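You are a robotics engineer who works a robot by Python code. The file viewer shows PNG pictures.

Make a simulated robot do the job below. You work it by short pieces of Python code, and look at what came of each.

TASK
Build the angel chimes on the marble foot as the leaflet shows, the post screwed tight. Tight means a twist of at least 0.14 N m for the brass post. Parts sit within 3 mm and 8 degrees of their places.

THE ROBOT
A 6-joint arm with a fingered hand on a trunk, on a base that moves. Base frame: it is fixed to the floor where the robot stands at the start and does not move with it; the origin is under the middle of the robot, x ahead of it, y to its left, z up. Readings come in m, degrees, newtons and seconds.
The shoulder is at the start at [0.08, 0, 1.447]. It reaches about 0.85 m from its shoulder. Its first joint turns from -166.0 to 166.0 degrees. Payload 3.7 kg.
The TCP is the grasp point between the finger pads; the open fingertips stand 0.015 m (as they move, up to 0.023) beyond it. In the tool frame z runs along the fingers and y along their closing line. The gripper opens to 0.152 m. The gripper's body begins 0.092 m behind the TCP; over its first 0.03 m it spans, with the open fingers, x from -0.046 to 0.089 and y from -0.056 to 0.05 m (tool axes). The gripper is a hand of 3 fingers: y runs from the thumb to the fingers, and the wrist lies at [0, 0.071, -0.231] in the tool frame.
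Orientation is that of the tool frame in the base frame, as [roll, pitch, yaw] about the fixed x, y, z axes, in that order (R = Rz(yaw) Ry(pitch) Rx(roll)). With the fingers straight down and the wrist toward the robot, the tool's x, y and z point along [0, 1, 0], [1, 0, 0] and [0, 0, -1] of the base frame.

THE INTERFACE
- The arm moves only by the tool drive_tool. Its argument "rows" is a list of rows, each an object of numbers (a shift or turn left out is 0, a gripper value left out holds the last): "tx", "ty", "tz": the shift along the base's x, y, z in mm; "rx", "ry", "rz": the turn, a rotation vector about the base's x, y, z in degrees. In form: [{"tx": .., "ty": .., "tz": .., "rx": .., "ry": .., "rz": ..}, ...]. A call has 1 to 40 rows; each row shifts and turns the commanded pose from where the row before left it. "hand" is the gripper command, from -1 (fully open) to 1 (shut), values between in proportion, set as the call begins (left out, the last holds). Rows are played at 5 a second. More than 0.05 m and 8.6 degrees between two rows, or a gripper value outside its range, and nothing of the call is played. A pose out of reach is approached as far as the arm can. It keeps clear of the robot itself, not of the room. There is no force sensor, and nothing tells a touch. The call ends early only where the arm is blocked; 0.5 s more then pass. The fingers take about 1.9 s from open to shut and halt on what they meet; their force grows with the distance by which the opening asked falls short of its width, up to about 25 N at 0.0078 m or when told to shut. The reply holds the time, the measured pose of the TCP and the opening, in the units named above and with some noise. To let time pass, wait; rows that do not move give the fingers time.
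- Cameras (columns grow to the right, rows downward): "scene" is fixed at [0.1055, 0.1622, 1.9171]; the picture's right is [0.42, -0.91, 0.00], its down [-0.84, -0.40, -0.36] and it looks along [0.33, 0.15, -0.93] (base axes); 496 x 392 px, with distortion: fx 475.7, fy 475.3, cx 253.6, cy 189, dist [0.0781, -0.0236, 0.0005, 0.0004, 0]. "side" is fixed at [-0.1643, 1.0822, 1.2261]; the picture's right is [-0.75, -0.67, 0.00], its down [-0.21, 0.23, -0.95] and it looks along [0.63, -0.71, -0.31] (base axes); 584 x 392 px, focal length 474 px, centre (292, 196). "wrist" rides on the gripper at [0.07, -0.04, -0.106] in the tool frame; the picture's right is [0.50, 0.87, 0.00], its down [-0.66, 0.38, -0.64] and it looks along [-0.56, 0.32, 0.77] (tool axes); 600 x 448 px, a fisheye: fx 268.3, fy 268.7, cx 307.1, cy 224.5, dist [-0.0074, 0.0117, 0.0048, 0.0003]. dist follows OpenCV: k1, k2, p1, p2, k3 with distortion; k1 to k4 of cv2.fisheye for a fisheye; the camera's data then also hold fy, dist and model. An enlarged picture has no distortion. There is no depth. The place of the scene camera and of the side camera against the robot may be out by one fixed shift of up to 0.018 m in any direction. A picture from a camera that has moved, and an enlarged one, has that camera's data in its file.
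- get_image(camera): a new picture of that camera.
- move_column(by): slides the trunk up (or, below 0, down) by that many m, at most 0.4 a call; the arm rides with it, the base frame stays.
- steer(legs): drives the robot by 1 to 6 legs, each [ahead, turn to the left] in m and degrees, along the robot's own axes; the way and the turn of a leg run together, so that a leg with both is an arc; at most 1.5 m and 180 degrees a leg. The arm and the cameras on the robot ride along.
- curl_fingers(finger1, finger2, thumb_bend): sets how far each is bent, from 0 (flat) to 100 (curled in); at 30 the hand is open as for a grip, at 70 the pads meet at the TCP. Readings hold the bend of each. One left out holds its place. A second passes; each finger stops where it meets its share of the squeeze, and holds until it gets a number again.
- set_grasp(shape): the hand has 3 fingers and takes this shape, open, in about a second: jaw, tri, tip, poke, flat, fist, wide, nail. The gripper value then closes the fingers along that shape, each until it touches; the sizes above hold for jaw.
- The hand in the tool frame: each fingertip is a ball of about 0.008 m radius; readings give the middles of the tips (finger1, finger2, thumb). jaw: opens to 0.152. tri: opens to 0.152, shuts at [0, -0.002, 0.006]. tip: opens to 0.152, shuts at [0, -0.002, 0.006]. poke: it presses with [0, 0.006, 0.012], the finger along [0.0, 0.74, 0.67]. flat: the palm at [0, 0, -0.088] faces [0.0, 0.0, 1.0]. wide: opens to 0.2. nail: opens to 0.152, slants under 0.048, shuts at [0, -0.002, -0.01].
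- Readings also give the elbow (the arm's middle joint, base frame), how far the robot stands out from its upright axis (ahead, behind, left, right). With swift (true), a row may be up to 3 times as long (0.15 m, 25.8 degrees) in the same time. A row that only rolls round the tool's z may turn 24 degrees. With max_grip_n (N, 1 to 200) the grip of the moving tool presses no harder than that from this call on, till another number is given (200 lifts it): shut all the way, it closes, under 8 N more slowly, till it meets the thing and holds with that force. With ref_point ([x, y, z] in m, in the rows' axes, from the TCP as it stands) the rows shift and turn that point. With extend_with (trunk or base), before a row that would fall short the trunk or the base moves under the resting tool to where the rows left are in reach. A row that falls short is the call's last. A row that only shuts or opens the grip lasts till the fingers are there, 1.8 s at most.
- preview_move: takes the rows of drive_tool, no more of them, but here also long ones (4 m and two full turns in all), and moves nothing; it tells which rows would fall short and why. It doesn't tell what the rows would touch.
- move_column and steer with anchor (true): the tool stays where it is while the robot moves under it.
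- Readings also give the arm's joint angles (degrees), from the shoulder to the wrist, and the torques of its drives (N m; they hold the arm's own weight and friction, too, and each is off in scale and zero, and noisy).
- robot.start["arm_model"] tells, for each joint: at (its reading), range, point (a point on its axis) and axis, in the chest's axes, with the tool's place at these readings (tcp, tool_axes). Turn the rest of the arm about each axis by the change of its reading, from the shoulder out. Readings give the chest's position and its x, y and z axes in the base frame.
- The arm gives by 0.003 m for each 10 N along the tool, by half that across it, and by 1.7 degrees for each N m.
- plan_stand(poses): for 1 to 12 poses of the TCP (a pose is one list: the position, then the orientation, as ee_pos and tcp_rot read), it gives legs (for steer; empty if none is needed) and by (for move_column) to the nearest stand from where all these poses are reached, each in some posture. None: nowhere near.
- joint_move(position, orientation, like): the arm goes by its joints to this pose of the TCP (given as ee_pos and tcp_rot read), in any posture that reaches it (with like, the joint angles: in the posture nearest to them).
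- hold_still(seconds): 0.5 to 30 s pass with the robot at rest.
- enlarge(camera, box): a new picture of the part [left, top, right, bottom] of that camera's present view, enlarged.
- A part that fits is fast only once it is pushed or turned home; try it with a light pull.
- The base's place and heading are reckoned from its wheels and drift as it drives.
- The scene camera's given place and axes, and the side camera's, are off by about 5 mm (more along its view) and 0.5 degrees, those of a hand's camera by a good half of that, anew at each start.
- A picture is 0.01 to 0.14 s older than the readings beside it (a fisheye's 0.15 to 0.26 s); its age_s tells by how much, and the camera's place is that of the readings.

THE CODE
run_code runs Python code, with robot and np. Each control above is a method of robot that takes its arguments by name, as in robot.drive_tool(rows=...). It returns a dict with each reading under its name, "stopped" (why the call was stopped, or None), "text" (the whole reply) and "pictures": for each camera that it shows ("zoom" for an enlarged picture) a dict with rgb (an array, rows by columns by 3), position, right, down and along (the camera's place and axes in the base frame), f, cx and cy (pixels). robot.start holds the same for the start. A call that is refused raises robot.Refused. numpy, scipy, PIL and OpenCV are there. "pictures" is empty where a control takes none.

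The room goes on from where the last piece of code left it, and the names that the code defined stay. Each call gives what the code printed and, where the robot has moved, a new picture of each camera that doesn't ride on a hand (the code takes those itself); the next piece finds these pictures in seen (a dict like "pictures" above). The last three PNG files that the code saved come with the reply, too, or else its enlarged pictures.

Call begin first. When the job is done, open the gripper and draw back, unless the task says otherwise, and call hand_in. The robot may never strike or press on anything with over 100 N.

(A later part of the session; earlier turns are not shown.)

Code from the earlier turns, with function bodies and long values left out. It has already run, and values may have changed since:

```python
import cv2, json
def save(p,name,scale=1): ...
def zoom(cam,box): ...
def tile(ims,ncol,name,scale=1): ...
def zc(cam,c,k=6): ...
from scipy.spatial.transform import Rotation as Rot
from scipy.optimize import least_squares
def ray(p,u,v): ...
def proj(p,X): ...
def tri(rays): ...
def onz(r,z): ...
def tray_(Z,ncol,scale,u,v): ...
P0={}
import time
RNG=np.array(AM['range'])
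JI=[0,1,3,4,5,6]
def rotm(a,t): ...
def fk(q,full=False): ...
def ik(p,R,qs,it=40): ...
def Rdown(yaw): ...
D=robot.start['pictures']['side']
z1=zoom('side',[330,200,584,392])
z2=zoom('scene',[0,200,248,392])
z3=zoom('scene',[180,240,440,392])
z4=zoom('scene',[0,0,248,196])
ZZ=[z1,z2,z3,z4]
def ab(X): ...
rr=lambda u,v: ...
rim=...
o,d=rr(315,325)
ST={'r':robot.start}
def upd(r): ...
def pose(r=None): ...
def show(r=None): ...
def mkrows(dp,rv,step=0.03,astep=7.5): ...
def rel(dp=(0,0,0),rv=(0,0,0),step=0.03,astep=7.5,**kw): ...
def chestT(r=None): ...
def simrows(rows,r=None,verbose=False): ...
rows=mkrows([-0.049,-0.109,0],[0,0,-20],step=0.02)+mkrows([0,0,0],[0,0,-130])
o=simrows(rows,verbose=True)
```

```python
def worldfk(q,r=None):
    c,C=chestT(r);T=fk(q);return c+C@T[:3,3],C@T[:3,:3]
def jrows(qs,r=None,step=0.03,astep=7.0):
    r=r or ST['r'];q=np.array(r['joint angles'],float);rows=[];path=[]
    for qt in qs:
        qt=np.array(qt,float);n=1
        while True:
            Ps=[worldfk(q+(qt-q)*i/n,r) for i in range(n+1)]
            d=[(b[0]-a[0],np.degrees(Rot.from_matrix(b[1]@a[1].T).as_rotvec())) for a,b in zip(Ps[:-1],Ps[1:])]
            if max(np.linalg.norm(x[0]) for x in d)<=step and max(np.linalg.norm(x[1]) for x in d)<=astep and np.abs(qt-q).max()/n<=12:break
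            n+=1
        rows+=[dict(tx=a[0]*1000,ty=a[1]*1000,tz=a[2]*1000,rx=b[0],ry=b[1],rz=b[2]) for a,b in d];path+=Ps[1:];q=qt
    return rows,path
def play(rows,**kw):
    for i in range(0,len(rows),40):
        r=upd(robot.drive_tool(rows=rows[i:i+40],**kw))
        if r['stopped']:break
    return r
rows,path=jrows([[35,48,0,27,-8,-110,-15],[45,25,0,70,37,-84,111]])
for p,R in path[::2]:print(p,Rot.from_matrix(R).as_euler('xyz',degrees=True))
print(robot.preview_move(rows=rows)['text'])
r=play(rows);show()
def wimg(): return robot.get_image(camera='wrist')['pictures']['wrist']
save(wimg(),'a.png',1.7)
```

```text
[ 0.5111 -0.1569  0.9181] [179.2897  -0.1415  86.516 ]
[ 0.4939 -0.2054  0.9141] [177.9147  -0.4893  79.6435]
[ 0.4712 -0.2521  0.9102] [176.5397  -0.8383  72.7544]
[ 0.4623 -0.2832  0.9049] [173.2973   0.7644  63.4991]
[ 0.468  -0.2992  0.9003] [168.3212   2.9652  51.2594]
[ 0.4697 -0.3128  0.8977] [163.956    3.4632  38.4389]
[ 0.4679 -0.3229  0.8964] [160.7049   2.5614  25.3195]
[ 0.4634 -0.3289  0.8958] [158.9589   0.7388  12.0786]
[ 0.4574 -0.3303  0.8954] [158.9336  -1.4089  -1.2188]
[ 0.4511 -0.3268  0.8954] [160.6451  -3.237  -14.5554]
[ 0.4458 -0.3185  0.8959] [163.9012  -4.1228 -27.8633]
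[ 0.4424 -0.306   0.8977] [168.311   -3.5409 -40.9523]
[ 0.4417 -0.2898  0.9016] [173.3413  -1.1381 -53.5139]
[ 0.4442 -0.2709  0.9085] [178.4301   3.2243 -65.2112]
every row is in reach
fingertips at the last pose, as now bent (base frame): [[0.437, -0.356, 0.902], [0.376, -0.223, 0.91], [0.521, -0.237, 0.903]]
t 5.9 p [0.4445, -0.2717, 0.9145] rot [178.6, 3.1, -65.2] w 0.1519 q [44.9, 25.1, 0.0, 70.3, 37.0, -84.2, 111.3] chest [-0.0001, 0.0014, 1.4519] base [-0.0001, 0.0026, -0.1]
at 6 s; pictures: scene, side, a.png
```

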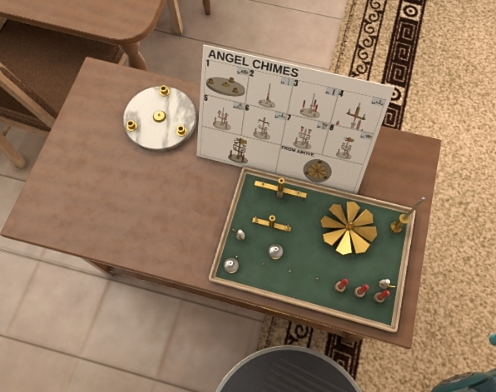

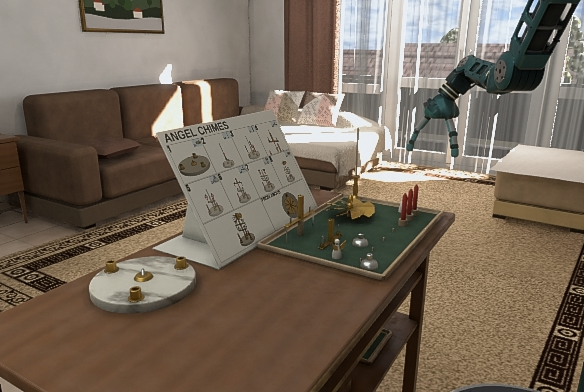

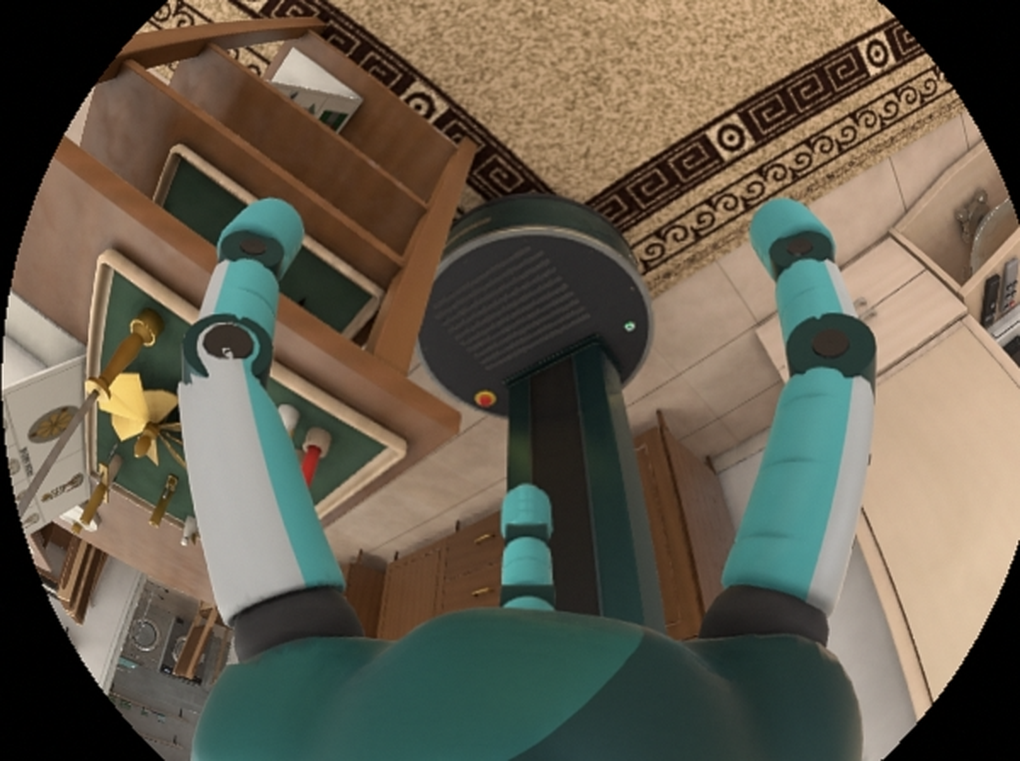

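```python
W_under=wimg()
def hand(h,n=1,**kw):
    return upd(robot.drive_tool(rows=[{}]*n,hand=float(h),**kw))
ims=[]
for sh in ['jaw','tri','tip']:
    r=upd(robot.set_grasp(shape=sh))
    for h in [0,0.5,0.7,0.85,1]:
        r=hand(h);print(sh,h,r['gripper_width'],r['bend'],r['fingertips'])
        if h==0.85:
            p,R=pose();ims.append(zc('side',proj(D,p+[0,0,0.08]),4))
            ims.append(wimg()['rgb'])
tile(ims,2,'a.png')
print(r['text'])
```

```text
jaw 0 0.0745 [50.0, 50.0, 50.0] [[0.0399, 0.0226, 0.007], [-0.0403, 0.0236, 0.007], [-0.0004, -0.0454, 0.0061]]
jaw 0.5 0.0368 [61.0, 61.0, 60.0] [[0.0234, 0.0131, 0.0059], [-0.0235, 0.0132, 0.0057], [-0.0001, -0.027, 0.0063]]
jaw 0.7 0.022 [66.0, 66.0, 64.0] [[0.0148, 0.0085, 0.0057], [-0.0147, 0.0075, 0.005], [-0.0003, -0.0193, 0.0053]]
jaw 0.85 0.0124 [68.0, 68.0, 67.0] [[0.0114, 0.0065, 0.0059], [-0.0119, 0.0072, 0.0057], [0.0003, -0.0144, 0.0067]]
jaw 1 0.0 [70.0, 70.0, 70.0] [[0.0056, 0.0024, 0.006], [-0.0057, 0.003, 0.0064], [0.0009, -0.0063, 0.0067]]
tri 0 0.0758 [50.0, 50.0, 50.0] [[0.0402, 0.0231, 0.0065], [-0.0396, 0.0227, 0.006], [-0.0001, -0.0475, 0.0057]]
tri 0.5 0.0379 [60.0, 60.0, 60.0] [[0.0237, 0.0145, 0.0066], [-0.0239, 0.0144, 0.0068], [0.0006, -0.0277, 0.0066]]
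tri 0.7 0.0231 [64.0, 64.0, 64.0] [[0.0161, 0.0092, 0.0058], [-0.0175, 0.0104, 0.006], [-0.0001, -0.0206, 0.0063]]
tri 0.85 0.011 [69.0, 69.0, 67.0] [[0.0102, 0.006, 0.0052], [-0.0098, 0.0057, 0.0049], [0.0002, -0.0118, 0.0046]]
tri 1 0.0002 [70.0, 70.0, 70.0] [[0.0061, 0.0038, 0.0057], [-0.0069, 0.0045, 0.0061], [0.0005, -0.0067, 0.0068]]
tip 0 0.0753 [50.0, 50.0, 50.0] [[0.0404, 0.0225, 0.0062], [-0.0397, 0.0233, 0.0059], [0.0004, -0.0466, 0.0062]]
tip 0.5 0.0373 [60.0, 60.0, 60.0] [[0.0237, 0.0145, 0.0058], [-0.0241, 0.0136, 0.0058], [0.0004, -0.0267, 0.0062]]
tip 0.7 0.0209 [70.0, 70.0, 65.0] [[0.0093, 0.0056, 0.0029], [-0.01, 0.0059, 0.0031], [0.0005, -0.0139, 0.0043]]
tip 0.85 0.0116 [67.0, 67.0, 67.0] [[0.012, 0.0075, 0.0057], [-0.012, 0.0072, 0.0059], [-0.0001, -0.0143, 0.0062]]
tip 1 0.0 [70.0, 70.0, 70.0] [[0.0076, 0.004, 0.0065], [-0.0072, 0.0034, 0.0075], [0.0, -0.0066, 0.0068]]
clock: 30.0
ee_pos: [0.4455, -0.2708, 0.9109]
tcp_rot: [178.4, 3.3, -65.2]
gripper_width: 0.0
shape: tip
bend: [70.0, 70.0, 70.0]
fingertips: [[0.0076, 0.004, 0.0065], [-0.0072, 0.0034, 0.0075], [0.0, -0.0066, 0.0068]]
joint angles: [44.8, 25.3, 0.0, 69.0, 37.0, -83.4, 110.8]
joint torques: [1.27, 9.4, -2.26, 3.13, 0.61, 0.18, 0.04]
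elbow: [0.2058, -0.1252, 1.1557]
joints allow a turn about the tool's z of: [50.0, -70.0]
trunk travel left (down, up): [-0.807, 0.033]
robot x, y, heading: [-0.0001, 0.0026, -0.1]
stands out: [0.543, 0.268, 0.304, 0.37]
chest position: [0.0002, 0.0013, 1.4519]
chest axes: [[1.0, 0.0, 0.0], [0.0, 1.0, 0.0], [0.0, 0.0, 1.0]]
at 30 s; pictures: scene, side, a.png
```

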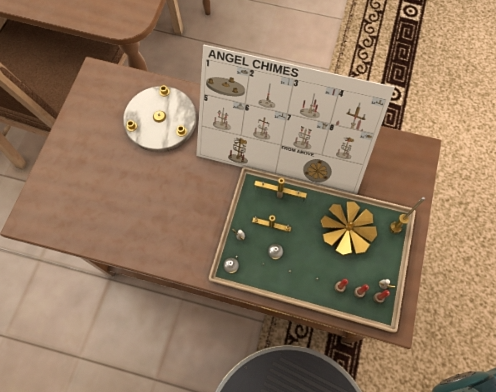

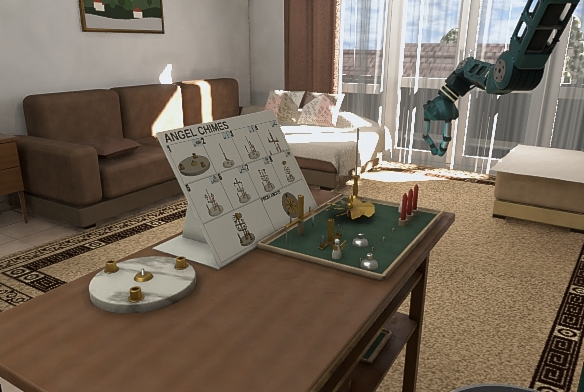

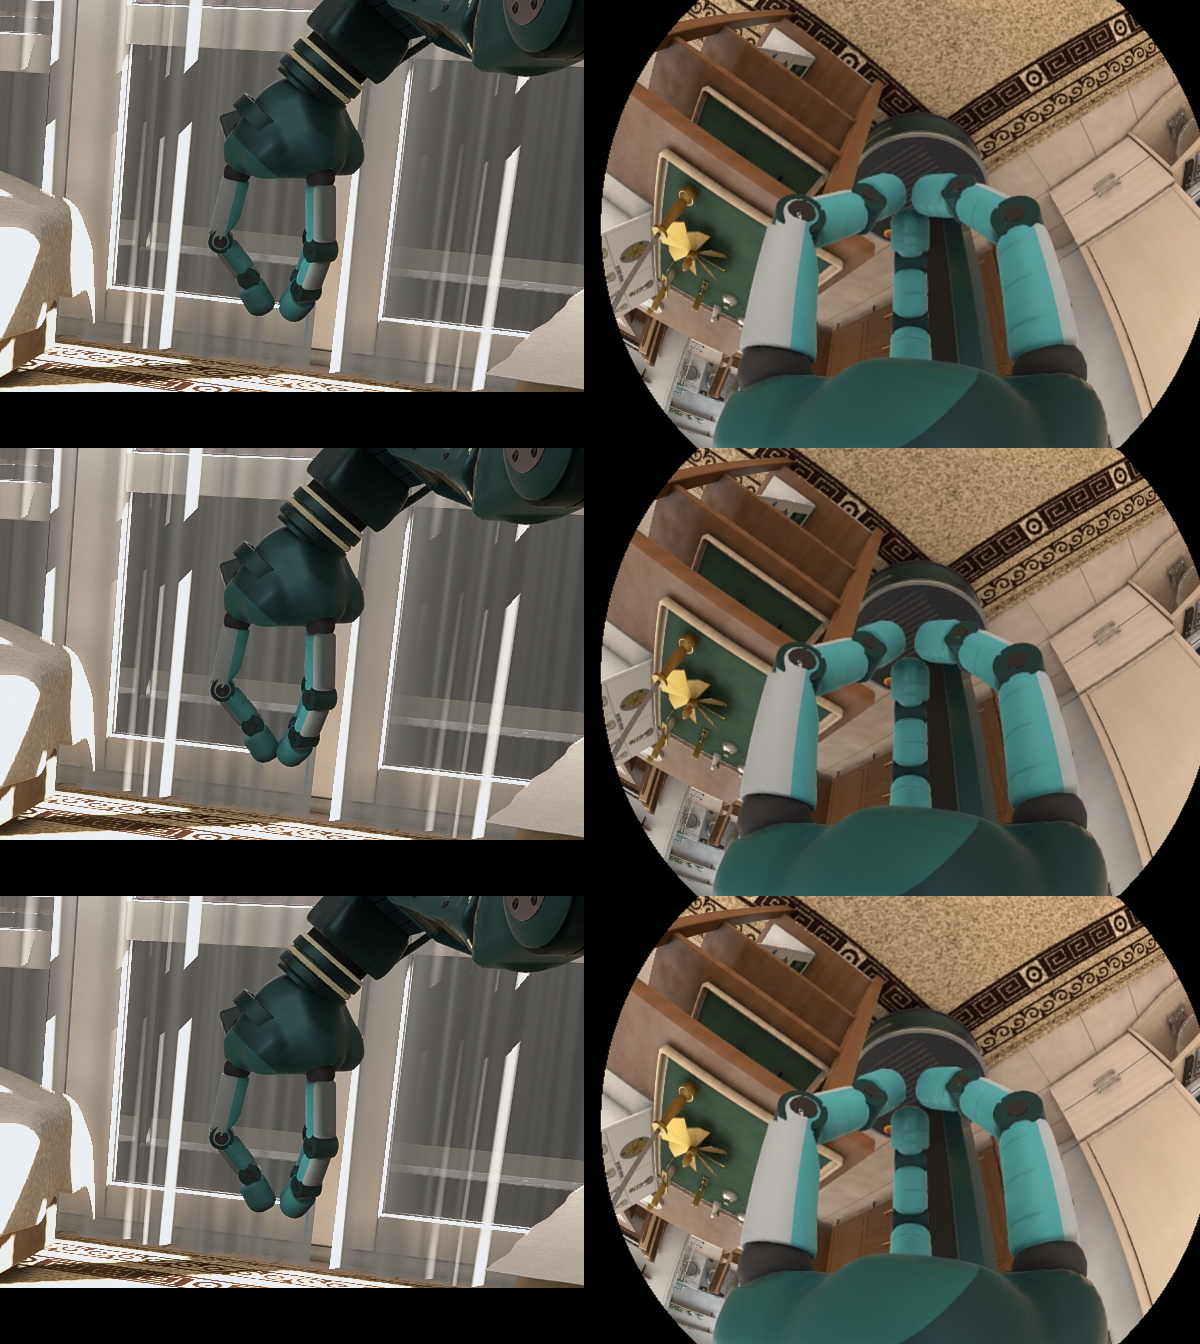

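```python
r=upd(robot.set_grasp(shape='tri'));show()
def samp(n=5,dt=0.5):
    L=[upd(robot.hold_still(seconds=dt)) for i in range(n)]
    return L
L=samp(8)
for r in L:print(r['ee_pos'],r['tcp_rot'],r['joint torques'],r['joint angles'])
for i in range(6):
    r=upd(robot.drive_tool(rows=[{}]));print(r['clock'],r['ee_pos'],r['tcp_rot'])
for h in [0.5,0.7,0.8,0.6]:
    r=hand(h);print(h,r['clock'],r['ee_pos'],r['gripper_width'],r['fingertips'])
    for r in samp(2):print('   ',r['clock'],r['ee_pos'],r['gripper_width'],r['fingertips'])
```

```text
t 30.9 p [0.4455, -0.2708, 0.9109] rot [178.4, 3.3, -65.2] w 0.1431 q [44.8, 25.3, 0.0, 69.0, 37.0, -83.4, 110.8] chest [0.0002, 0.0013, 1.4519] base [-0.0001, 0.0026, -0.1]
[0.4455, -0.2708, 0.9109] [178.4, 3.3, -65.2] [1.32, 9.37, -2.28, 3.12, 0.6, 0.18, 0.05] [44.8, 25.3, 0.0, 69.0, 37.0, -83.4, 110.7]
[0.4455, -0.2708, 0.9109] [178.4, 3.3, -65.2] [1.28, 9.48, -2.22, 3.14, 0.61, 0.18, 0.05] [44.8, 25.3, 0.0, 69.0, 37.0, -83.4, 110.7]
[0.4455, -0.2708, 0.9109] [178.4, 3.3, -65.2] [1.18, 9.4, -2.18, 3.19, 0.6, 0.17, 0.04] [44.8, 25.3, 0.0, 69.0, 37.0, -83.4, 110.8]
[0.4455, -0.2708, 0.9109] [178.4, 3.3, -65.2] [1.23, 9.38, -2.22, 3.13, 0.62, 0.18, 0.05] [44.8, 25.3, 0.0, 69.0, 37.0, -83.4, 110.7]
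[0.4455, -0.2708, 0.9109] [178.4, 3.3, -65.2] [1.31, 9.42, -2.27, 3.26, 0.6, 0.21, 0.04] [44.8, 25.3, 0.0, 69.0, 37.0, -83.4, 110.8]
[0.4455, -0.2708, 0.9109] [178.4, 3.3, -65.2] [1.24, 9.41, -2.28, 3.29, 0.6, 0.18, 0.03] [44.8, 25.3, 0.0, 69.0, 37.0, -83.4, 110.8]
[0.4455, -0.2708, 0.9109] [178.4, 3.3, -65.2] [1.29, 9.39, -2.25, 3.25, 0.6, 0.19, 0.04] [44.8, 25.3, 0.0, 69.0, 37.0, -83.4, 110.8]
[0.4455, -0.2708, 0.9109] [178.4, 3.3, -65.2] [1.31, 9.44, -2.23, 3.17, 0.61, 0.19, 0.06] [44.8, 25.3, 0.0, 69.0, 37.0, -83.4, 110.8]
35.3 [0.4455, -0.2708, 0.9109] [178.4, 3.3, -65.2]
35.6 [0.4455, -0.2708, 0.9109] [178.4, 3.3, -65.2]
35.9 [0.4455, -0.2708, 0.9109] [178.4, 3.3, -65.2]
36.2 [0.4455, -0.2708, 0.9109] [178.4, 3.3, -65.2]
36.5 [0.4455, -0.2708, 0.9109] [178.4, 3.3, -65.2]
36.8 [0.4455, -0.2708, 0.9109] [178.4, 3.3, -65.2]
0.5 39.5 [0.4455, -0.2708, 0.9109] 0.0362 [[0.0232, 0.0128, 0.0057], [-0.0224, 0.0133, 0.0068], [-0.0004, -0.0275, 0.0055]]
    40.0 [0.4455, -0.2708, 0.9109] 0.0372 [[0.0245, 0.014, 0.0057], [-0.0241, 0.0141, 0.0061], [-0.0004, -0.0275, 0.0055]]
    40.5 [0.4455, -0.2708, 0.9109] 0.0372 [[0.0245, 0.014, 0.0057], [-0.0241, 0.0141, 0.0061], [-0.0004, -0.0275, 0.0055]]
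0.7 41.8 [0.4455, -0.2708, 0.9109] 0.0226 [[0.0157, 0.0083, 0.0064], [-0.0156, 0.0084, 0.0062], [-0.0003, -0.0191, 0.0063]]
    42.3 [0.4455, -0.2708, 0.9109] 0.0222 [[0.0157, 0.0083, 0.0064], [-0.0178, 0.0108, 0.0055], [0.0002, -0.0199, 0.0064]]
    42.9 [0.4455, -0.2708, 0.9109] 0.0222 [[0.0157, 0.0083, 0.0064], [-0.0178, 0.0108, 0.0055], [0.0002, -0.0199, 0.0064]]
0.8 43.6 [0.4455, -0.2708, 0.9109] 0.0145 [[0.0088, 0.0053, 0.004], [-0.0086, 0.0053, 0.0044], [0.0003, -0.013, 0.0056]]
    44.2 [0.4455, -0.2708, 0.9109] 0.0149 [[0.0142, 0.0075, 0.0065], [-0.0126, 0.008, 0.0057], [0.0005, -0.0159, 0.0064]]
    44.7 [0.4455, -0.2708, 0.9109] 0.0149 [[0.0142, 0.0075, 0.0065], [-0.0126, 0.008, 0.0057], [0.0005, -0.0159, 0.0064]]
0.6 45.4 [0.4455, -0.2708, 0.9109] 0.0298 [[0.02, 0.0128, 0.0061], [-0.0201, 0.0122, 0.0059], [0.0002, -0.0231, 0.0066]]
    45.9 [0.4455, -0.2708, 0.9109] 0.0298 [[0.02, 0.0128, 0.0061], [-0.0201, 0.0122, 0.0059], [0.0002, -0.0231, 0.0066]]
    46.4 [0.4455, -0.2708, 0.9109] 0.0298 [[0.02, 0.0128, 0.0061], [-0.0201, 0.0122, 0.0059], [0.0002, -0.0231, 0.0066]]
at 46 s; pictures: scene, side
```

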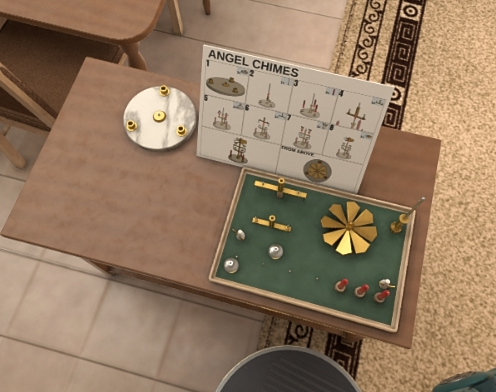

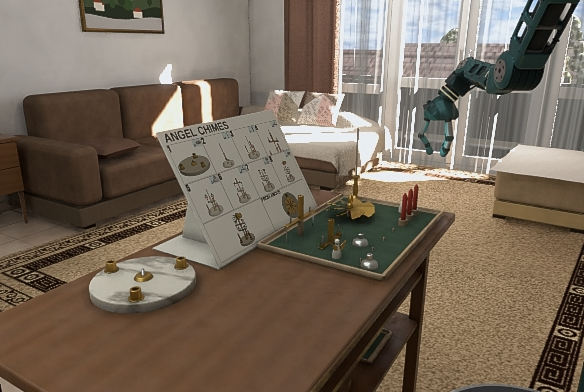

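```python
def handspheres(w=0.03):
    S_=[]
    rt=w/2+0.008;rk=0.048+0.25*w/2*1.0+max(0,w-0.08)*0.1
    for ang in (30,150,-90):
        u=np.array([np.cos(np.radians(ang)),np.sin(np.radians(ang)),0]);ez=np.array([0,0,1.])
        a=u*rt+0.006*ez;b=u*rk-0.036*ez;c=u*0.04-0.09*ez
        for t in np.linspace(0,1,5):S_.append((*(a+(b-a)*t),0.009+0.002*t))
        for t in np.linspace(0.25,1,4):S_.append((*(b+(c-b)*t),0.011))
    S_+=[(0,0,-0.125,0.04),(0.03,0.017,-0.112,0.026),(-0.03,0.017,-0.112,0.026),(0,-0.033,-0.112,0.026),(0.07,-0.04,-0.115,0.022),(0.045,-0.026,-0.12,0.025),(0,0.026,-0.177,0.04),(0,0.071,-0.231,0.05)]
    return np.array(S_)
def segd(P,a,b):
    a=np.array(a);b=np.array(b);t=np.clip((P-a)@(b-a)/((b-a)@(b-a)),0,1);return np.linalg.norm(P-a-t[:,None]*(b-a),axis=1)
OBS={'post':([0.558,-0.006,0.78],[0.558,-0.006,1.002],0.012),'cand':([0.366,0.062,0.865],[0.382,-0.028,0.865],0.012),'fan':([0.504,0.097,0.78],[0.504,0.097,0.79],0.07),'up':([0.508,0.33,0.87],[0.524,0.24,0.87],0.025),'low':([0.437,0.27,0.78],[0.437,0.27,0.842],0.01)}
LEAF=[np.array(x) for x in ([0.5207,0.52,0.785],[0.6008,0.1065,0.785],[0.674,0.553,1.046])]
def leafd(P):
    o=LEAF[0];u=LEAF[1]-o;v=LEAF[2]-o
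    s=np.clip((P-o)@u/(u@u),0,1);t=np.clip((P-o)@v/(v@v),0,1)
    return np.linalg.norm(P-o-s[:,None]*u-t[:,None]*v,axis=1)
def clearance(q,w=0.03,r=None,skip=(),zmin=0.83):
    c,C=chestT(r);T,ax,pt=fk(q,True);p=c+C@T[:3,3];R=C@T[:3,:3]
    H=handspheres(w);P=H[:,:3]@R.T+p;rad=H[:,3]
    pw=pt@C.T+c
    A=[pw[2]+(pw[4]-pw[2])*t for t in np.linspace(0,1,6)]+[pw[1]+(pw[2]-pw[1])*t for t in np.linspace(0,1,6)]
    P=np.vstack([P,A]);rad=np.r_[rad,[0.06]*6,[0.075]*6]
    d={k:(segd(P,a,b)-rad-rr_).min() for k,(a,b,rr_) in OBS.items() if k not in skip}
    d['leaf']=(leafd(P)-rad).min();d['z']=(P[:,2]-rad-zmin).min()
    k=min(d,key=d.get);return d[k],k
SEEDS=([0,50,0,40,0,-90,0],[0,30,0,60,40,-60,130],[0,30,0,60,-40,-60,-130],[0,30,0,60,10,-40,165],[0,30,0,60,-10,-40,-165])
def solve(p,R,r=None,seeds=None,margin=2):
    c,C=chestT(r);pl=C.T@(np.array(p)-c)-np.array([0,0,0.004]);Rl=C.T@R;out=[]
    az=-np.degrees(np.arctan2(pl[1],pl[0]-0.08))
    for s in (seeds or SEEDS):
        s=np.array(s,float)
        if seeds is None:s[0]=az
        q,ok=ik(pl,Rl,s)
        if ok and all(RNG[j,0]+margin<q[j]<RNG[j,1]-margin for j in JI) and not any(np.abs(q-o).max()<2 for o in out):out.append(q)
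    return out
def pathclear(qa,qb,n=15,**kw):
    return min(clearance(qa+(qb-qa)*t,**kw) for t in np.linspace(0,1,n))
rng=np.random.default_rng(1);cand=[]
camp=np.array([0.07,-0.04,-0.106]);cama=np.array([-0.56,0.32,0.77])
while len(cand)<70:
    p=np.array([rng.uniform(0.33,0.5),rng.uniform(0.05,0.42),rng.uniform(0.93,1.06)])
    R=Rot.from_rotvec(np.r_[rng.normal(0,0.3,2),0]).as_matrix()@Rdown(rng.uniform(-180,180))
    cp=p+R@camp;d=np.array([0.5,0.22,0.8])-cp;d/=np.linalg.norm(d)
    if d@(R@cama)<0.8:continue
    for q in solve(p,R,margin=5)[:1]:
        if clearance(q,0.15)[0]>0.04:cand.append(q)
cand=np.array(cand);cand=cand[np.argsort(-cand[:,6])]
for q in cand[::3]:
    p,R=worldfk(q);print(q.round(0),p,Rot.from_matrix(R).as_euler('xyz',degrees=True).round(0))
```

```text
[-15.  14.   0. 116.  -3. -93. 166.] [0.4713 0.0732 1.0333] [175. -10. -66.]
[-35.  14.   0.  96.  -8. -69. 155.] [0.494  0.1986 0.9644] [175. -23. -38.]
[-58.  31.   0.  83.  -8. -81. 150.] [0.4193 0.3929 1.0262] [167. -22.  -9.]
[-23.  19.   0. 108.  22. -92. 141.] [0.4776 0.1999 1.0369] [179.  -7. -23.]
[-16.  27.   0.  92.  48. -91. 136.] [0.4936 0.2507 1.0518] [-166.    8.  -12.]
[-51.  48.   0.  55.   2. -86. 124.] [0.483  0.3921 1.043 ] [152. -13.  16.]
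[-28.  31.   0.  87.  43. -94. 121.] [0.4769 0.3135 1.0445] [-173.   -3.    9.]
[-55.  34.   0.  58.  -2. -73. 118.] [0.4494 0.3711 0.9399] [148. -18.  26.]
[-57.  47.   0.  49.  19. -98. 116.] [0.3588 0.4109 1.0008] [157.   9.  35.]
[ -15.   24.    0.   90.   47. -105.  107.] [0.4707 0.2014 0.9974] [-175.   -1.   14.]
[ 23. -25.   0. 122.  72. -68.  92.] [0.377  0.0563 0.9783] [-144.  -11.  -45.]
[ -18.   11.    0.   95.   34. -102.   73.] [0.455  0.1762 0.9311] [170. -15.  39.]
[ -52.   43.    0.   47.   16. -105.   56.] [0.4077 0.3978 0.9459] [161.   3.  89.]
[ -3. -22.   0. 137.  -5. -93. -81.] [0.3364 0.0879 0.9941] [141.  23. 173.]
[ -67.  -10.    0.  115.  -76.  -94. -102.] [0.3492 0.1471 0.9942] [-144.    2. -114.]
[ -56.   32.    0.   68.  -66. -103. -106.] [0.4469 0.2719 1.0103] [-156.  -10. -129.]
[ -28.    6.    0.  117.  -37.  -97. -111.] [0.4462 0.1285 1.0034] [-179.   15. -138.]
[ -45.   -1.    0.  113.  -36.  -70. -123.] [0.4087 0.2279 0.9682] [-166.   12.  -97.]
[ -63.    5.    0.  115.  -53.  -98. -127.] [0.3398 0.2385 1.0071] [-166.   -5. -101.]
[ -35.   15.    0.   93.  -30.  -75. -140.] [0.4766 0.2006 0.9453] [-176.   -2.  -97.]
[ -37.   27.    0.   73.  -31.  -91. -147.] [0.4489 0.1957 0.9471] [167. -19. -93.]
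[ -69.   36.    0.   43.  -54.  -78. -152.] [0.3815 0.3282 0.947 ] [168. -47. -51.]
[ -30.  -12.    0.  136.  -16.  -76. -159.] [0.3618 0.1316 1.0121] [-169.    4.  -82.]
[ -39.   21.    0.  100.  -28.  -90. -165.] [0.4675 0.2099 1.0256] [180. -14. -79.]
at 46 s; pictures: none, as the robot has not moved
```

```python
def curq(): return np.array(ST['r']['joint angles'],float)
def jgo(qs,settle=3,**kw):
    rows,path=jrows(qs)
    r=play(rows+[{}]*settle,**kw)
    e=np.abs(curq()-np.array(qs[-1])).max()
    if e>4:print('joint mismatch',curq(),np.array(qs[-1]).round(0))
    return r,e
hand(-1)
qvia=np.array([30,5,0,115,30,-85,120.])
print(worldfk(qvia)[0],pathclear(curq(),qvia,w=0.15))
sel=[cand[i] for i in [30,27,18,12,9,3,6,15,21,24,33,36,45,48,51,57,69,66,42]]
seq=[];qa=qvia
for q in sel:
    c=pathclear(qa,q,n=30,w=0.15);print(q.round(0),c)
    if c[0]>0.025:seq.append(q);qa=q
print(len(seq))
```

```text
[ 0.4502 -0.1637  0.9928] (np.float64(0.05821178071846245), 'z')
[ 23. -25.   0. 122.  72. -68.  92.] (np.float64(0.043232302835661165), 'post')
[ -15.   24.    0.   90.   47. -105.  107.] (np.float64(0.04561369456936512), 'cand')
[-28.  31.   0.  87.  43. -94. 121.] (np.float64(0.1021548683846615), 'up')
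[-16.  27.   0.  92.  48. -91. 136.] (np.float64(0.12884087892339352), 'up')
[-23.  19.   0. 108.  22. -92. 141.] (np.float64(0.1262966401669274), 'up')
[-35.  14.   0.  96.  -8. -69. 155.] (np.float64(0.05306724054353002), 'up')
[-58.  31.   0.  83.  -8. -81. 150.] (np.float64(0.05306724054353002), 'up')
[-51.  48.   0.  55.   2. -86. 124.] (np.float64(0.1326158104552371), 'leaf')
[-55.  34.   0.  58.  -2. -73. 118.] (np.float64(0.053646819305324556), 'z')
[-57.  47.   0.  49.  19. -98. 116.] (np.float64(0.053646819305324556), 'z')
[ -18.   11.    0.   95.   34. -102.   73.] (np.float64(0.04144693252254477), 'up')
[ -52.   43.    0.   47.   16. -105.   56.] (np.float64(0.03681691054014673), 'up')
[ -56.   32.    0.   68.  -66. -103. -106.] (np.float64(0.04539469491741951), 'up')
[ -28.    6.    0.  117.  -37.  -97. -111.] (np.float64(0.07096812324647171), 'post')
[ -45.   -1.    0.  113.  -36.  -70. -123.] (np.float64(0.07096812324647171), 'post')
[ -35.   15.    0.   93.  -30.  -75. -140.] (np.float64(0.05841017930208355), 'up')
[ -39.   21.    0.  100.  -28.  -90. -165.] (np.float64(0.06230743842017337), 'up')
[ -30.  -12.    0.  136.  -16.  -76. -159.] (np.float64(0.10575680183649949), 'cand')
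[ -67.  -10.    0.  115.  -76.  -94. -102.] (np.float64(0.10386777686614858), 'cand')
19
at 48 s; pictures: scene, side
```

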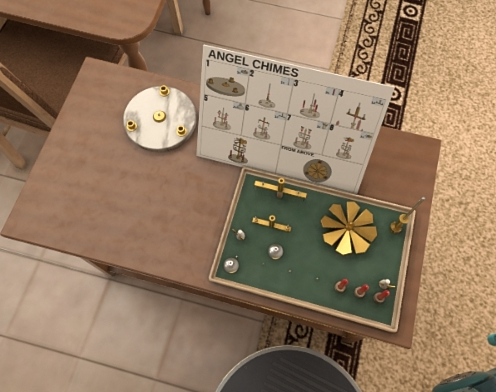

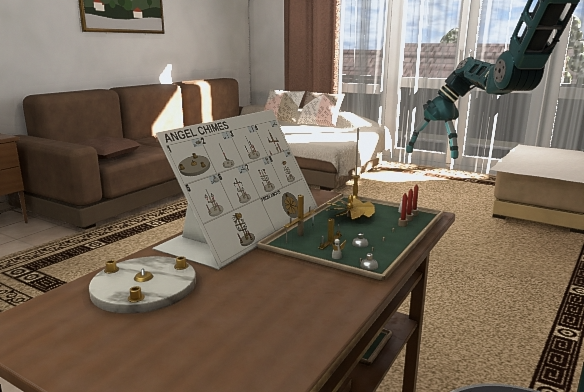

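```python
def wzoom(X,W=None,k=6):
    W=W or wimg();uv=proj(W,X)
    if not(20<uv[0]<580 and 15<uv[1]<433) or np.hypot(uv[0]-307,uv[1]-224)>285:return None
    return zc('wrist',uv,k)
FE=['bell1','bell2','lowtop','lowpinL','lowpinR','uppinL','uppinR','peg2','peg3','fantop','posttop','c1','c3']
VIEWS=[]
def capture(feats=FE,P=None):
    P=P or P0
    r=upd(robot.hold_still(seconds=0.5));W=wimg();v={'r':r,'W':W,'Z':{}}
    for k in feats:
        z=wzoom(P[k],W)
        if z is not None:v['Z'][k]=z
    VIEWS.append(v);return v
jgo([qvia]);show()
jgo([seq[0]]);show();v=capture()
jgo([seq[1]]);show();v=capture()
tile([v['W']]+list(v['Z'].values()),4,'a.png',0.8);print(v['Z'].keys())
print({k:x for k,x in v['Z']['bell1'].items() if k!='rgb'});print({k:x for k,x in v['W'].items() if k!='rgb'})
```

```text
t 50.2 p [0.4483, -0.1646, 0.9972] rot [-177.1, -15.9, -59.3] w 0.1506 q [29.8, 4.8, 0.0, 115.3, 29.6, -85.0, 120.1] chest [0.0007, 0.0009, 1.4519] base [-0.0001, 0.0026, -0.1]
t 52.5 p [0.3884, 0.0386, 0.9769] rot [-147.3, -11.9, -44.5] w 0.1506 q [24.2, -21.6, 0.0, 120.8, 68.4, -70.3, 94.1] chest [0.0005, 0.0012, 1.4519] base [-0.0001, 0.0026, -0.1]
t 55.9 p [0.4712, 0.2032, 1.005] rot [-174.8, -1.1, 13.7] w 0.1506 q [-15.5, 23.8, 0.0, 90.1, 47.1, -104.6, 107.7] chest [0.0003, 0.0, 1.4512] base [-0.0001, 0.0026, -0.1]
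dict_keys(['bell1', 'bell2', 'lowtop', 'lowpinL', 'lowpinR', 'uppinL', 'uppinR', 'peg2', 'peg3', 'fantop', 'posttop', 'c1', 'c3'])
{'position': array([0.5279, 0.2491, 1.1161]), 'right': array([ 0.6899, -0.7207, -0.0678]), 'down': array([-0.5525, -0.5848,  0.5939]), 'along': array([-0.4677, -0.3722, -0.8017]), 'f': 1417.8, 'cx': 637.5, 'cy': 716.5, 'age_s': 0.237}
{'position': array([0.5279, 0.2491, 1.1161]), 'right': array([ 0.6899, -0.7207, -0.0678]), 'down': array([-0.5525, -0.5848,  0.5939]), 'along': array([-0.4677, -0.3722, -0.8017]), 'f': 268.3, 'cx': 307.1, 'cy': 224.5, 'fy': 268.7, 'dist': array([-0.0074,  0.0117,  0.0048,  0.0003]), 'model': 'fisheye', 'age_s': 0.237}
at 56 s; pictures: scene, side, a.png
```

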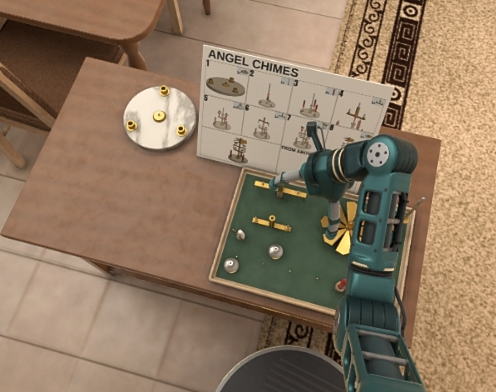

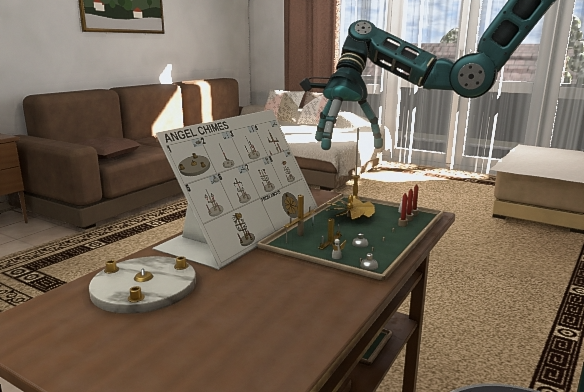

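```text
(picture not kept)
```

```python
print(VIEWS[0]['r']['ee_pos'],VIEWS[0]['r']['joint angles'])
KNOWN=('clock','ee_pos','tcp_rot','gripper_width','shape','bend','fingertips','joint angles','joint torques','elbow','trunk travel','robot x','stands out','chest ','joints allow')
def upd(r):
    if r.get('ee_pos') is not None: ST['r']=r
    if r.get('stopped'): print('STOPPED:',r['stopped'])
    ex=[l for l in r['text'].split('\n') if l.strip() and not l.startswith(KNOWN)]
    if ex:print('MSG:',' | '.join(ex))
    return r
FE=['bell1','bell2','lowtop','uppinL','uppinR','peg3','fantop','posttop','collar','c2','angel1']
t0=time.time()
for q in seq[2:]:
    c=pathclear(curq(),q,n=30,w=0.15)
    if c[0]<0.025:print('skip',c);continue
    r,e=jgo([q]);v=capture();print(v['r']['ee_pos'],worldfk(q)[0],round(e,1),len(v['Z']),round(time.time()-t0))
    if e>6:break
```

```text
[0.3881, 0.0386, 0.9769] [24.3, -21.6, 0.0, 120.7, 68.3, -70.4, 94.2]
[0.4749, 0.3085, 1.0469] [0.4766 0.3123 1.0441] 0.7 13 27
[0.494, 0.2523, 1.0571] [0.4935 0.2489 1.0513] 0.3 12 50
[0.4773, 0.1963, 1.043] [0.4781 0.199  1.0357] 0.5 13 77
[0.494, 0.1953, 0.9674] [0.4944 0.1978 0.9633] 0.1 12 106
[0.4205, 0.391, 1.0319] [0.4198 0.392  1.025 ] 0.1 13 136
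[0.4841, 0.3921, 1.0455] [0.4833 0.3913 1.0419] 1.1 13 167
[0.4495, 0.3705, 0.9443] [0.4499 0.3703 0.9387] 0.3 13 197
[0.3588, 0.4113, 1.0075] [0.3592 0.4101 0.9996] 0.3 13 226
[0.4545, 0.1733, 0.9343] [0.4554 0.1754 0.9299] 0.4 12 252
[0.4083, 0.3961, 0.9508] [0.4082 0.3967 0.9453] 0.6 13 284
[0.4484, 0.2745, 1.012] [0.4474 0.2708 1.0097] 2.3 10 314
[0.4431, 0.1259, 1.0116] [0.4463 0.1267 1.0038] 1.0 10 339
[0.4104, 0.2249, 0.97] [0.4084 0.2255 0.9673] 0.7 9 364
[0.4782, 0.2009, 0.9491] [0.4762 0.1982 0.9443] 0.7 10 390
[0.464, 0.2075, 1.0282] [0.4671 0.2075 1.0247] 0.5 12 416
[0.3629, 0.1288, 1.0176] [0.3616 0.1293 1.0111] 0.8 11 439
[0.3479, 0.1471, 1.0003] [0.3488 0.1446 0.9932] 0.7 11 462
at 101 s; pictures: scene, side, 385_zoom.png, 386_zoom.png, 387_zoom.png
```

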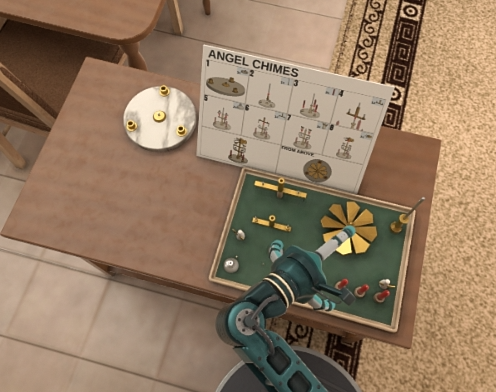

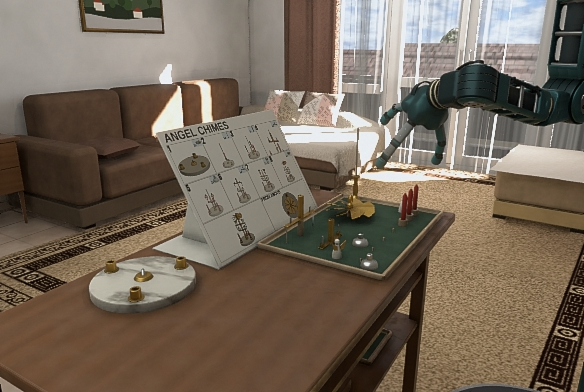

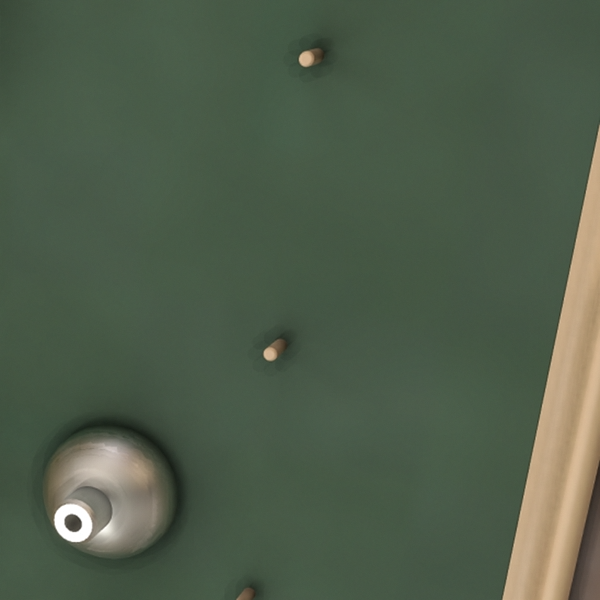

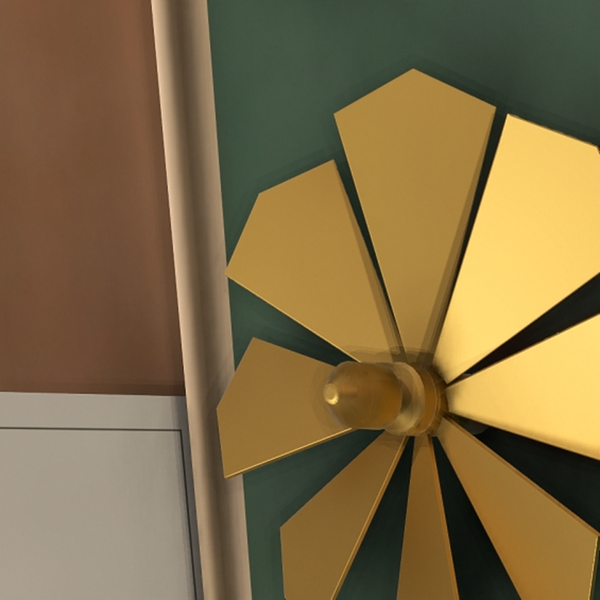

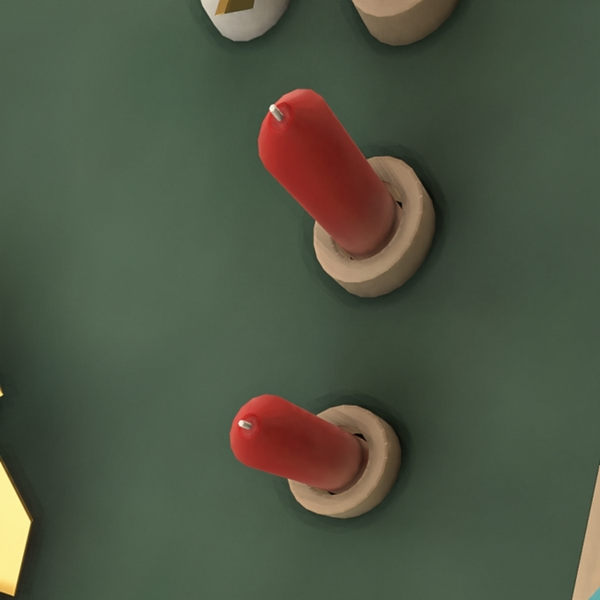

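```python
def projN(p,X):
    d=X-p['position'];x=d@p['right'];y=d@p['down'];z=d@p['along']
    return p['cx']+p['f']*x/z,p['cy']+p.get('fy',p['f'])*y/z
def patch(p,X0,half=0.012,res=0.0002,e1=(0,-1,0),e2=(-1,0,0)):
    n=int(round(half/res));g=np.arange(-n,n+1)*res
    X=np.array(X0)+g[None,:,None]*np.array(e1)+g[:,None,None]*np.array(e2)
    u,v=projN(p,X)
    im=cv2.remap(p['rgb'],u.astype(np.float32),v.astype(np.float32),cv2.INTER_CUBIC,borderValue=0)
    return im,X
def bestzoom(v,X):
    best=None
    for z in v['Z'].values():
        u,w=projN(z,np.array(X));H,Wd=z['rgb'].shape[:2];m=min(u,w,Wd-u,H-w)
        if m>50 and (best is None or m>best[0]):best=(m,z)
    return best and best[1]
ims=[]
FT=['bell1','bell2','lowtop','lowpinL','lowpinR','uppinL','uppinR','peg2','peg3','posttop']
for k in FT:
    for v in VIEWS:
        z=bestzoom(v,P0[k])
        ims.append(patch(z,P0[k],0.015,0.0003)[0] if z else np.zeros((101,101,3),np.uint8))
tile(ims,len(VIEWS),'a.png')
```

```text
at 101 s; pictures: a.png
```

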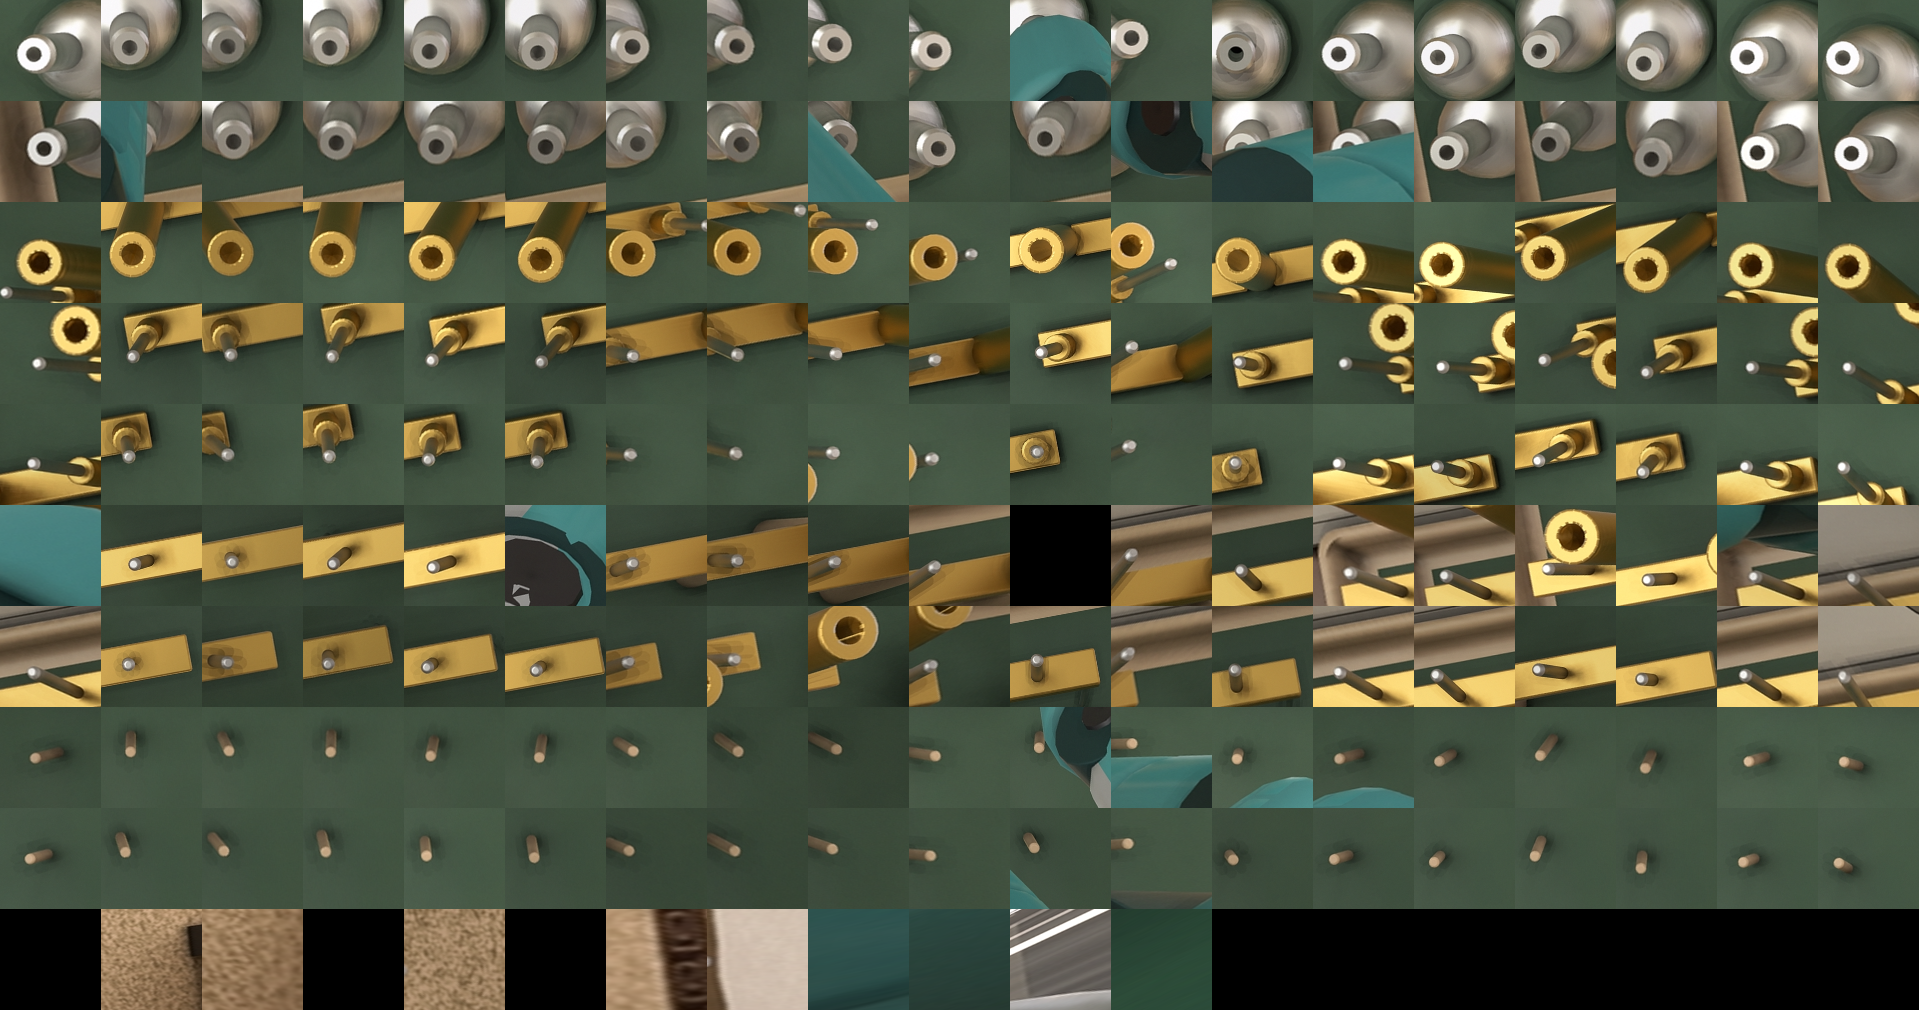

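```python
def kern(rin0,rin1,rout0,rout1,res):
    n=int(np.ceil(max(rin1,rout1)/res))+1;g=np.arange(-n,n+1)*res;r=np.hypot(*np.meshgrid(g,g))
    f=lambda a,b:np.clip((b-r)/res+.5,0,1)*(np.clip((r-a)/res+.5,0,1) if a>0 else 1)
    A=f(rin0,rin1);B=f(rout0,rout1);return (A/A.sum()-B/B.sum()).astype(np.float32)
def detect(p,X0,kind,half=0.018,search=0.011,res=0.00015):
    im,X=patch(p,X0,half,res);f=im.astype(np.float32)
    if kind=='bell': s=cv2.filter2D(np.log(f.mean(2)+10),-1,kern(0.0023,0.0040,0,0.0022,res))
    elif kind=='tube':
        g=np.log(f[...,0]+20);s=cv2.filter2D(g,-1,kern(0.0058,0.0069,0.0069,0.008,res))+0.3*cv2.filter2D(g,-1,kern(0.0042,0.0069,0,0.003,res))
    elif kind=='pin': s=cv2.filter2D(f.min(2)/100,-1,kern(0,0.0010,0.0012,0.0022,res))
    elif kind=='peg': s=cv2.filter2D((f[...,0]/60)**2,-1,kern(0,0.0015,0.0015,0.0021,res))
    elif kind=='cup':
        g=np.log(f[...,0]+20);s=cv2.filter2D(g,-1,kern(0.0072,0.0098,0.0055,0.0068,res))
    n=im.shape[0]//2;m=int(search/res);ss=s[n-m:n+m+1,n-m:n+m+1];i,j=np.unravel_index(ss.argmax(),ss.shape);sc=ss[i,j];i+=n-m;j+=n-m
    di=0.5*(s[i-1,j]-s[i+1,j])/(s[i-1,j]-2*s[i,j]+s[i+1,j]-1e-9);dj=0.5*(s[i,j-1]-s[i,j+1])/(s[i,j-1]-2*s[i,j]+s[i,j+1]-1e-9)
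    di=np.clip(di,-1,1);dj=np.clip(dj,-1,1)
    Xd=X[i,j]+di*(X[1,0]-X[0,0])+dj*(X[0,1]-X[0,0])
    return Xd,sc,im,(j+dj,i+di)
KIND={'bell1':'bell','bell2':'bell','lowtop':'tube','uptop':'tube','lowpinL':'pin','lowpinR':'pin','uppinL':'pin','uppinR':'pin','peg1':'peg','peg2':'peg','peg3':'peg'}
P0['uptop']=np.array([0.516,0.2835,0.889])
def camR(p):
    U,_,Vt=np.linalg.svd(np.array([p['right'],p['down'],p['along']]).T);return U@Vt
def getobs(views,P,keys,search=0.011):
    obs=[];ims=[]
    for k in keys:
        for i,v in enumerate(views):
            z=bestzoom(v,P[k])
            if z is None: ims.append(np.zeros((96,96,3),np.uint8));continue
            Xd,sc,im,c=detect(z,P[k],KIND[k],search=search)
            u,w=projN(z,Xd);obs.append((i,k,np.array([(u-z['cx'])/z['f'],(w-z['cy'])/z['f']]),sc))
            im=im.copy();cv2.circle(im,(int(round(c[0])),int(round(c[1]))),4,(255,0,0),-1);ims.append(cv2.resize(im,(96,96),interpolation=cv2.INTER_AREA))
    return obs,ims
keys=list(KIND)
obs,ims=getobs(VIEWS,P0,keys);tile(ims,len(VIEWS),'a.png')
def ba(views,obs,P,keys,he=None,sp=0.0007,sr=0.15):
    nv=len(views);K={k:i for i,k in enumerate(keys)}
    C0=np.array([v['W']['position'] for v in views]);R0=np.array([camR(v['W']) for v in views])
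    vi=np.array([o[0] for o in obs]);ki=np.array([K[o[1]] for o in obs]);uv=np.array([o[2] for o in obs])
    def unpack(x):
        h=x[:6] if he is None else he;X=x[6:6+3*len(keys)].reshape(-1,3);dv=x[6+3*len(keys):].reshape(nv,6)
        t=h[:3]+dv[:,:3];Rr=Rot.from_rotvec(h[3:]+dv[:,3:]).as_matrix()
        return h,X,dv,C0+np.einsum('nij,nj->ni',R0,t),R0@Rr
    def res(x):
        h,X,dv,C,R=unpack(x);c=np.einsum('nji,nj->ni',R[vi],X[ki]-C[vi])
        e=(c[:,:2]/c[:,2:]-uv)/0.0006
        n=np.linalg.norm(e,axis=1,keepdims=True)+1e-9;e=e*np.sqrt(np.log1p((n/2)**2))*2/n
        return np.r_[e.ravel(),(dv[:,:3]/sp).ravel(),(dv[:,3:]/np.radians(sr)).ravel(),x[:3]/0.01,x[3:6]/0.02]
    x0=np.r_[np.zeros(6),np.array([P[k] for k in keys]).ravel(),np.zeros(6*nv)]
    s=least_squares(res,x0,x_scale=0.001)
    h,X,dv,C,R=unpack(s.x);c=np.einsum('nji,nj->ni',R[vi],X[ki]-C[vi]);e=np.linalg.norm(c[:,:2]/c[:,2:]-uv,axis=1)*c[:,2]*1000
    return h,{k:X[i] for k,i in K.items()},dv,e,C,R
# initial points by robust triangulation
def robtri(k):
    rs=[]
    for i,kk,uv,sc in obs:
        if kk==k:
            d=camR(VIEWS[i]['W'])@np.r_[uv,1];rs.append((VIEWS[i]['W']['position'],d/np.linalg.norm(d)))
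    for it in range(4):
        X,e=tri(rs);rs=[r for r,x in zip(rs,e) if x<=max(np.percentile(e,85),0.002)]
    return X
P1={k:robtri(k) for k in keys}
HE,P1,dv,e,C,R=ba(VIEWS,obs,P1,keys)
print('he mm',HE[:3]*1000,'deg',np.degrees(HE[3:]));print('res mm',np.percentile(e,[25,50,75,90]))
print(np.c_[dv[:,:3]*1000,np.degrees(dv[:,3:])].round(2))
for k in keys:print(k,P1[k],(P1[k]-P0[k])*1000)
```

```text
he mm [-1.4014 -0.3537 -3.2267] deg [-0.2137 -0.1434  0.2158]
res mm [0.0468 0.0817 0.1199 0.22  ]
[[-0.01 -0.09 -0.13  0.03  0.06  0.03]
 [ 0.24  0.35 -0.41  0.07 -0.02 -0.09]
 [-0.63 -0.24 -0.22  0.01  0.05 -0.07]
 [-0.15  0.07  0.22  0.03 -0.03  0.02]
 [ 1.01  0.09  0.23 -0.    0.04  0.05]
 [-0.09 -0.34 -0.41 -0.02 -0.04 -0.05]
 [ 0.05  0.27 -0.13 -0.06 -0.01  0.14]
 [-0.1  -0.23  0.4  -0.05 -0.03  0.02]
 [ 0.4   0.41 -0.23 -0.05 -0.05  0.08]
 [ 0.39 -0.3  -0.21  0.06  0.02  0.08]
 [-0.38  0.38  0.1  -0.   -0.02 -0.14]
 [-0.82 -0.46  0.09  0.04 -0.08 -0.02]
 [ 0.58  0.16  0.75 -0.07  0.05 -0.04]
 [ 0.17  0.26 -0.01 -0.06  0.07 -0.02]
 [-0.24  0.11  0.48  0.04 -0.04  0.02]
 [ 0.55  0.34 -0.22  0.04  0.1  -0.03]
 [-1.08 -0.63 -0.77  0.05 -0.09  0.03]
 [ 0.12  0.19  0.07 -0.1  -0.04  0.05]
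 [-0.04 -0.33  0.39  0.04  0.07 -0.06]]
bell1 [0.3786 0.242  0.8125] [-0.8604  8.82   -0.0656]
bell2 [0.303  0.3229 0.8125] [-0.059   8.0874 -0.7027]
lowtop [0.4351 0.2779 0.8415] [-1.6118  8.2483 -0.536 ]
uptop [0.5137 0.2921 0.8844] [-2.2805  8.584  -4.6353]
lowpinL [0.4282 0.3177 0.8156] [-1.816   9.0778 -0.6869]
lowpinR [0.4422 0.2391 0.8157] [-1.5382  9.2904 -0.5149]
uppinL [0.5061 0.3356 0.8446] [-2.4857  8.5667 -1.0218]
uppinR [0.5215 0.2491 0.8447] [-2.351   9.1744 -0.4227]
peg1 [0.3258 0.3191 0.7952] [-0.4727  8.1621 -0.5352]
peg2 [0.3373 0.2552 0.7953] [-0.452   8.7822 -0.1654]
peg3 [0.3488 0.1914 0.7953] [-0.3937  9.482  -0.2471]
at 101 s; pictures: a.png
```

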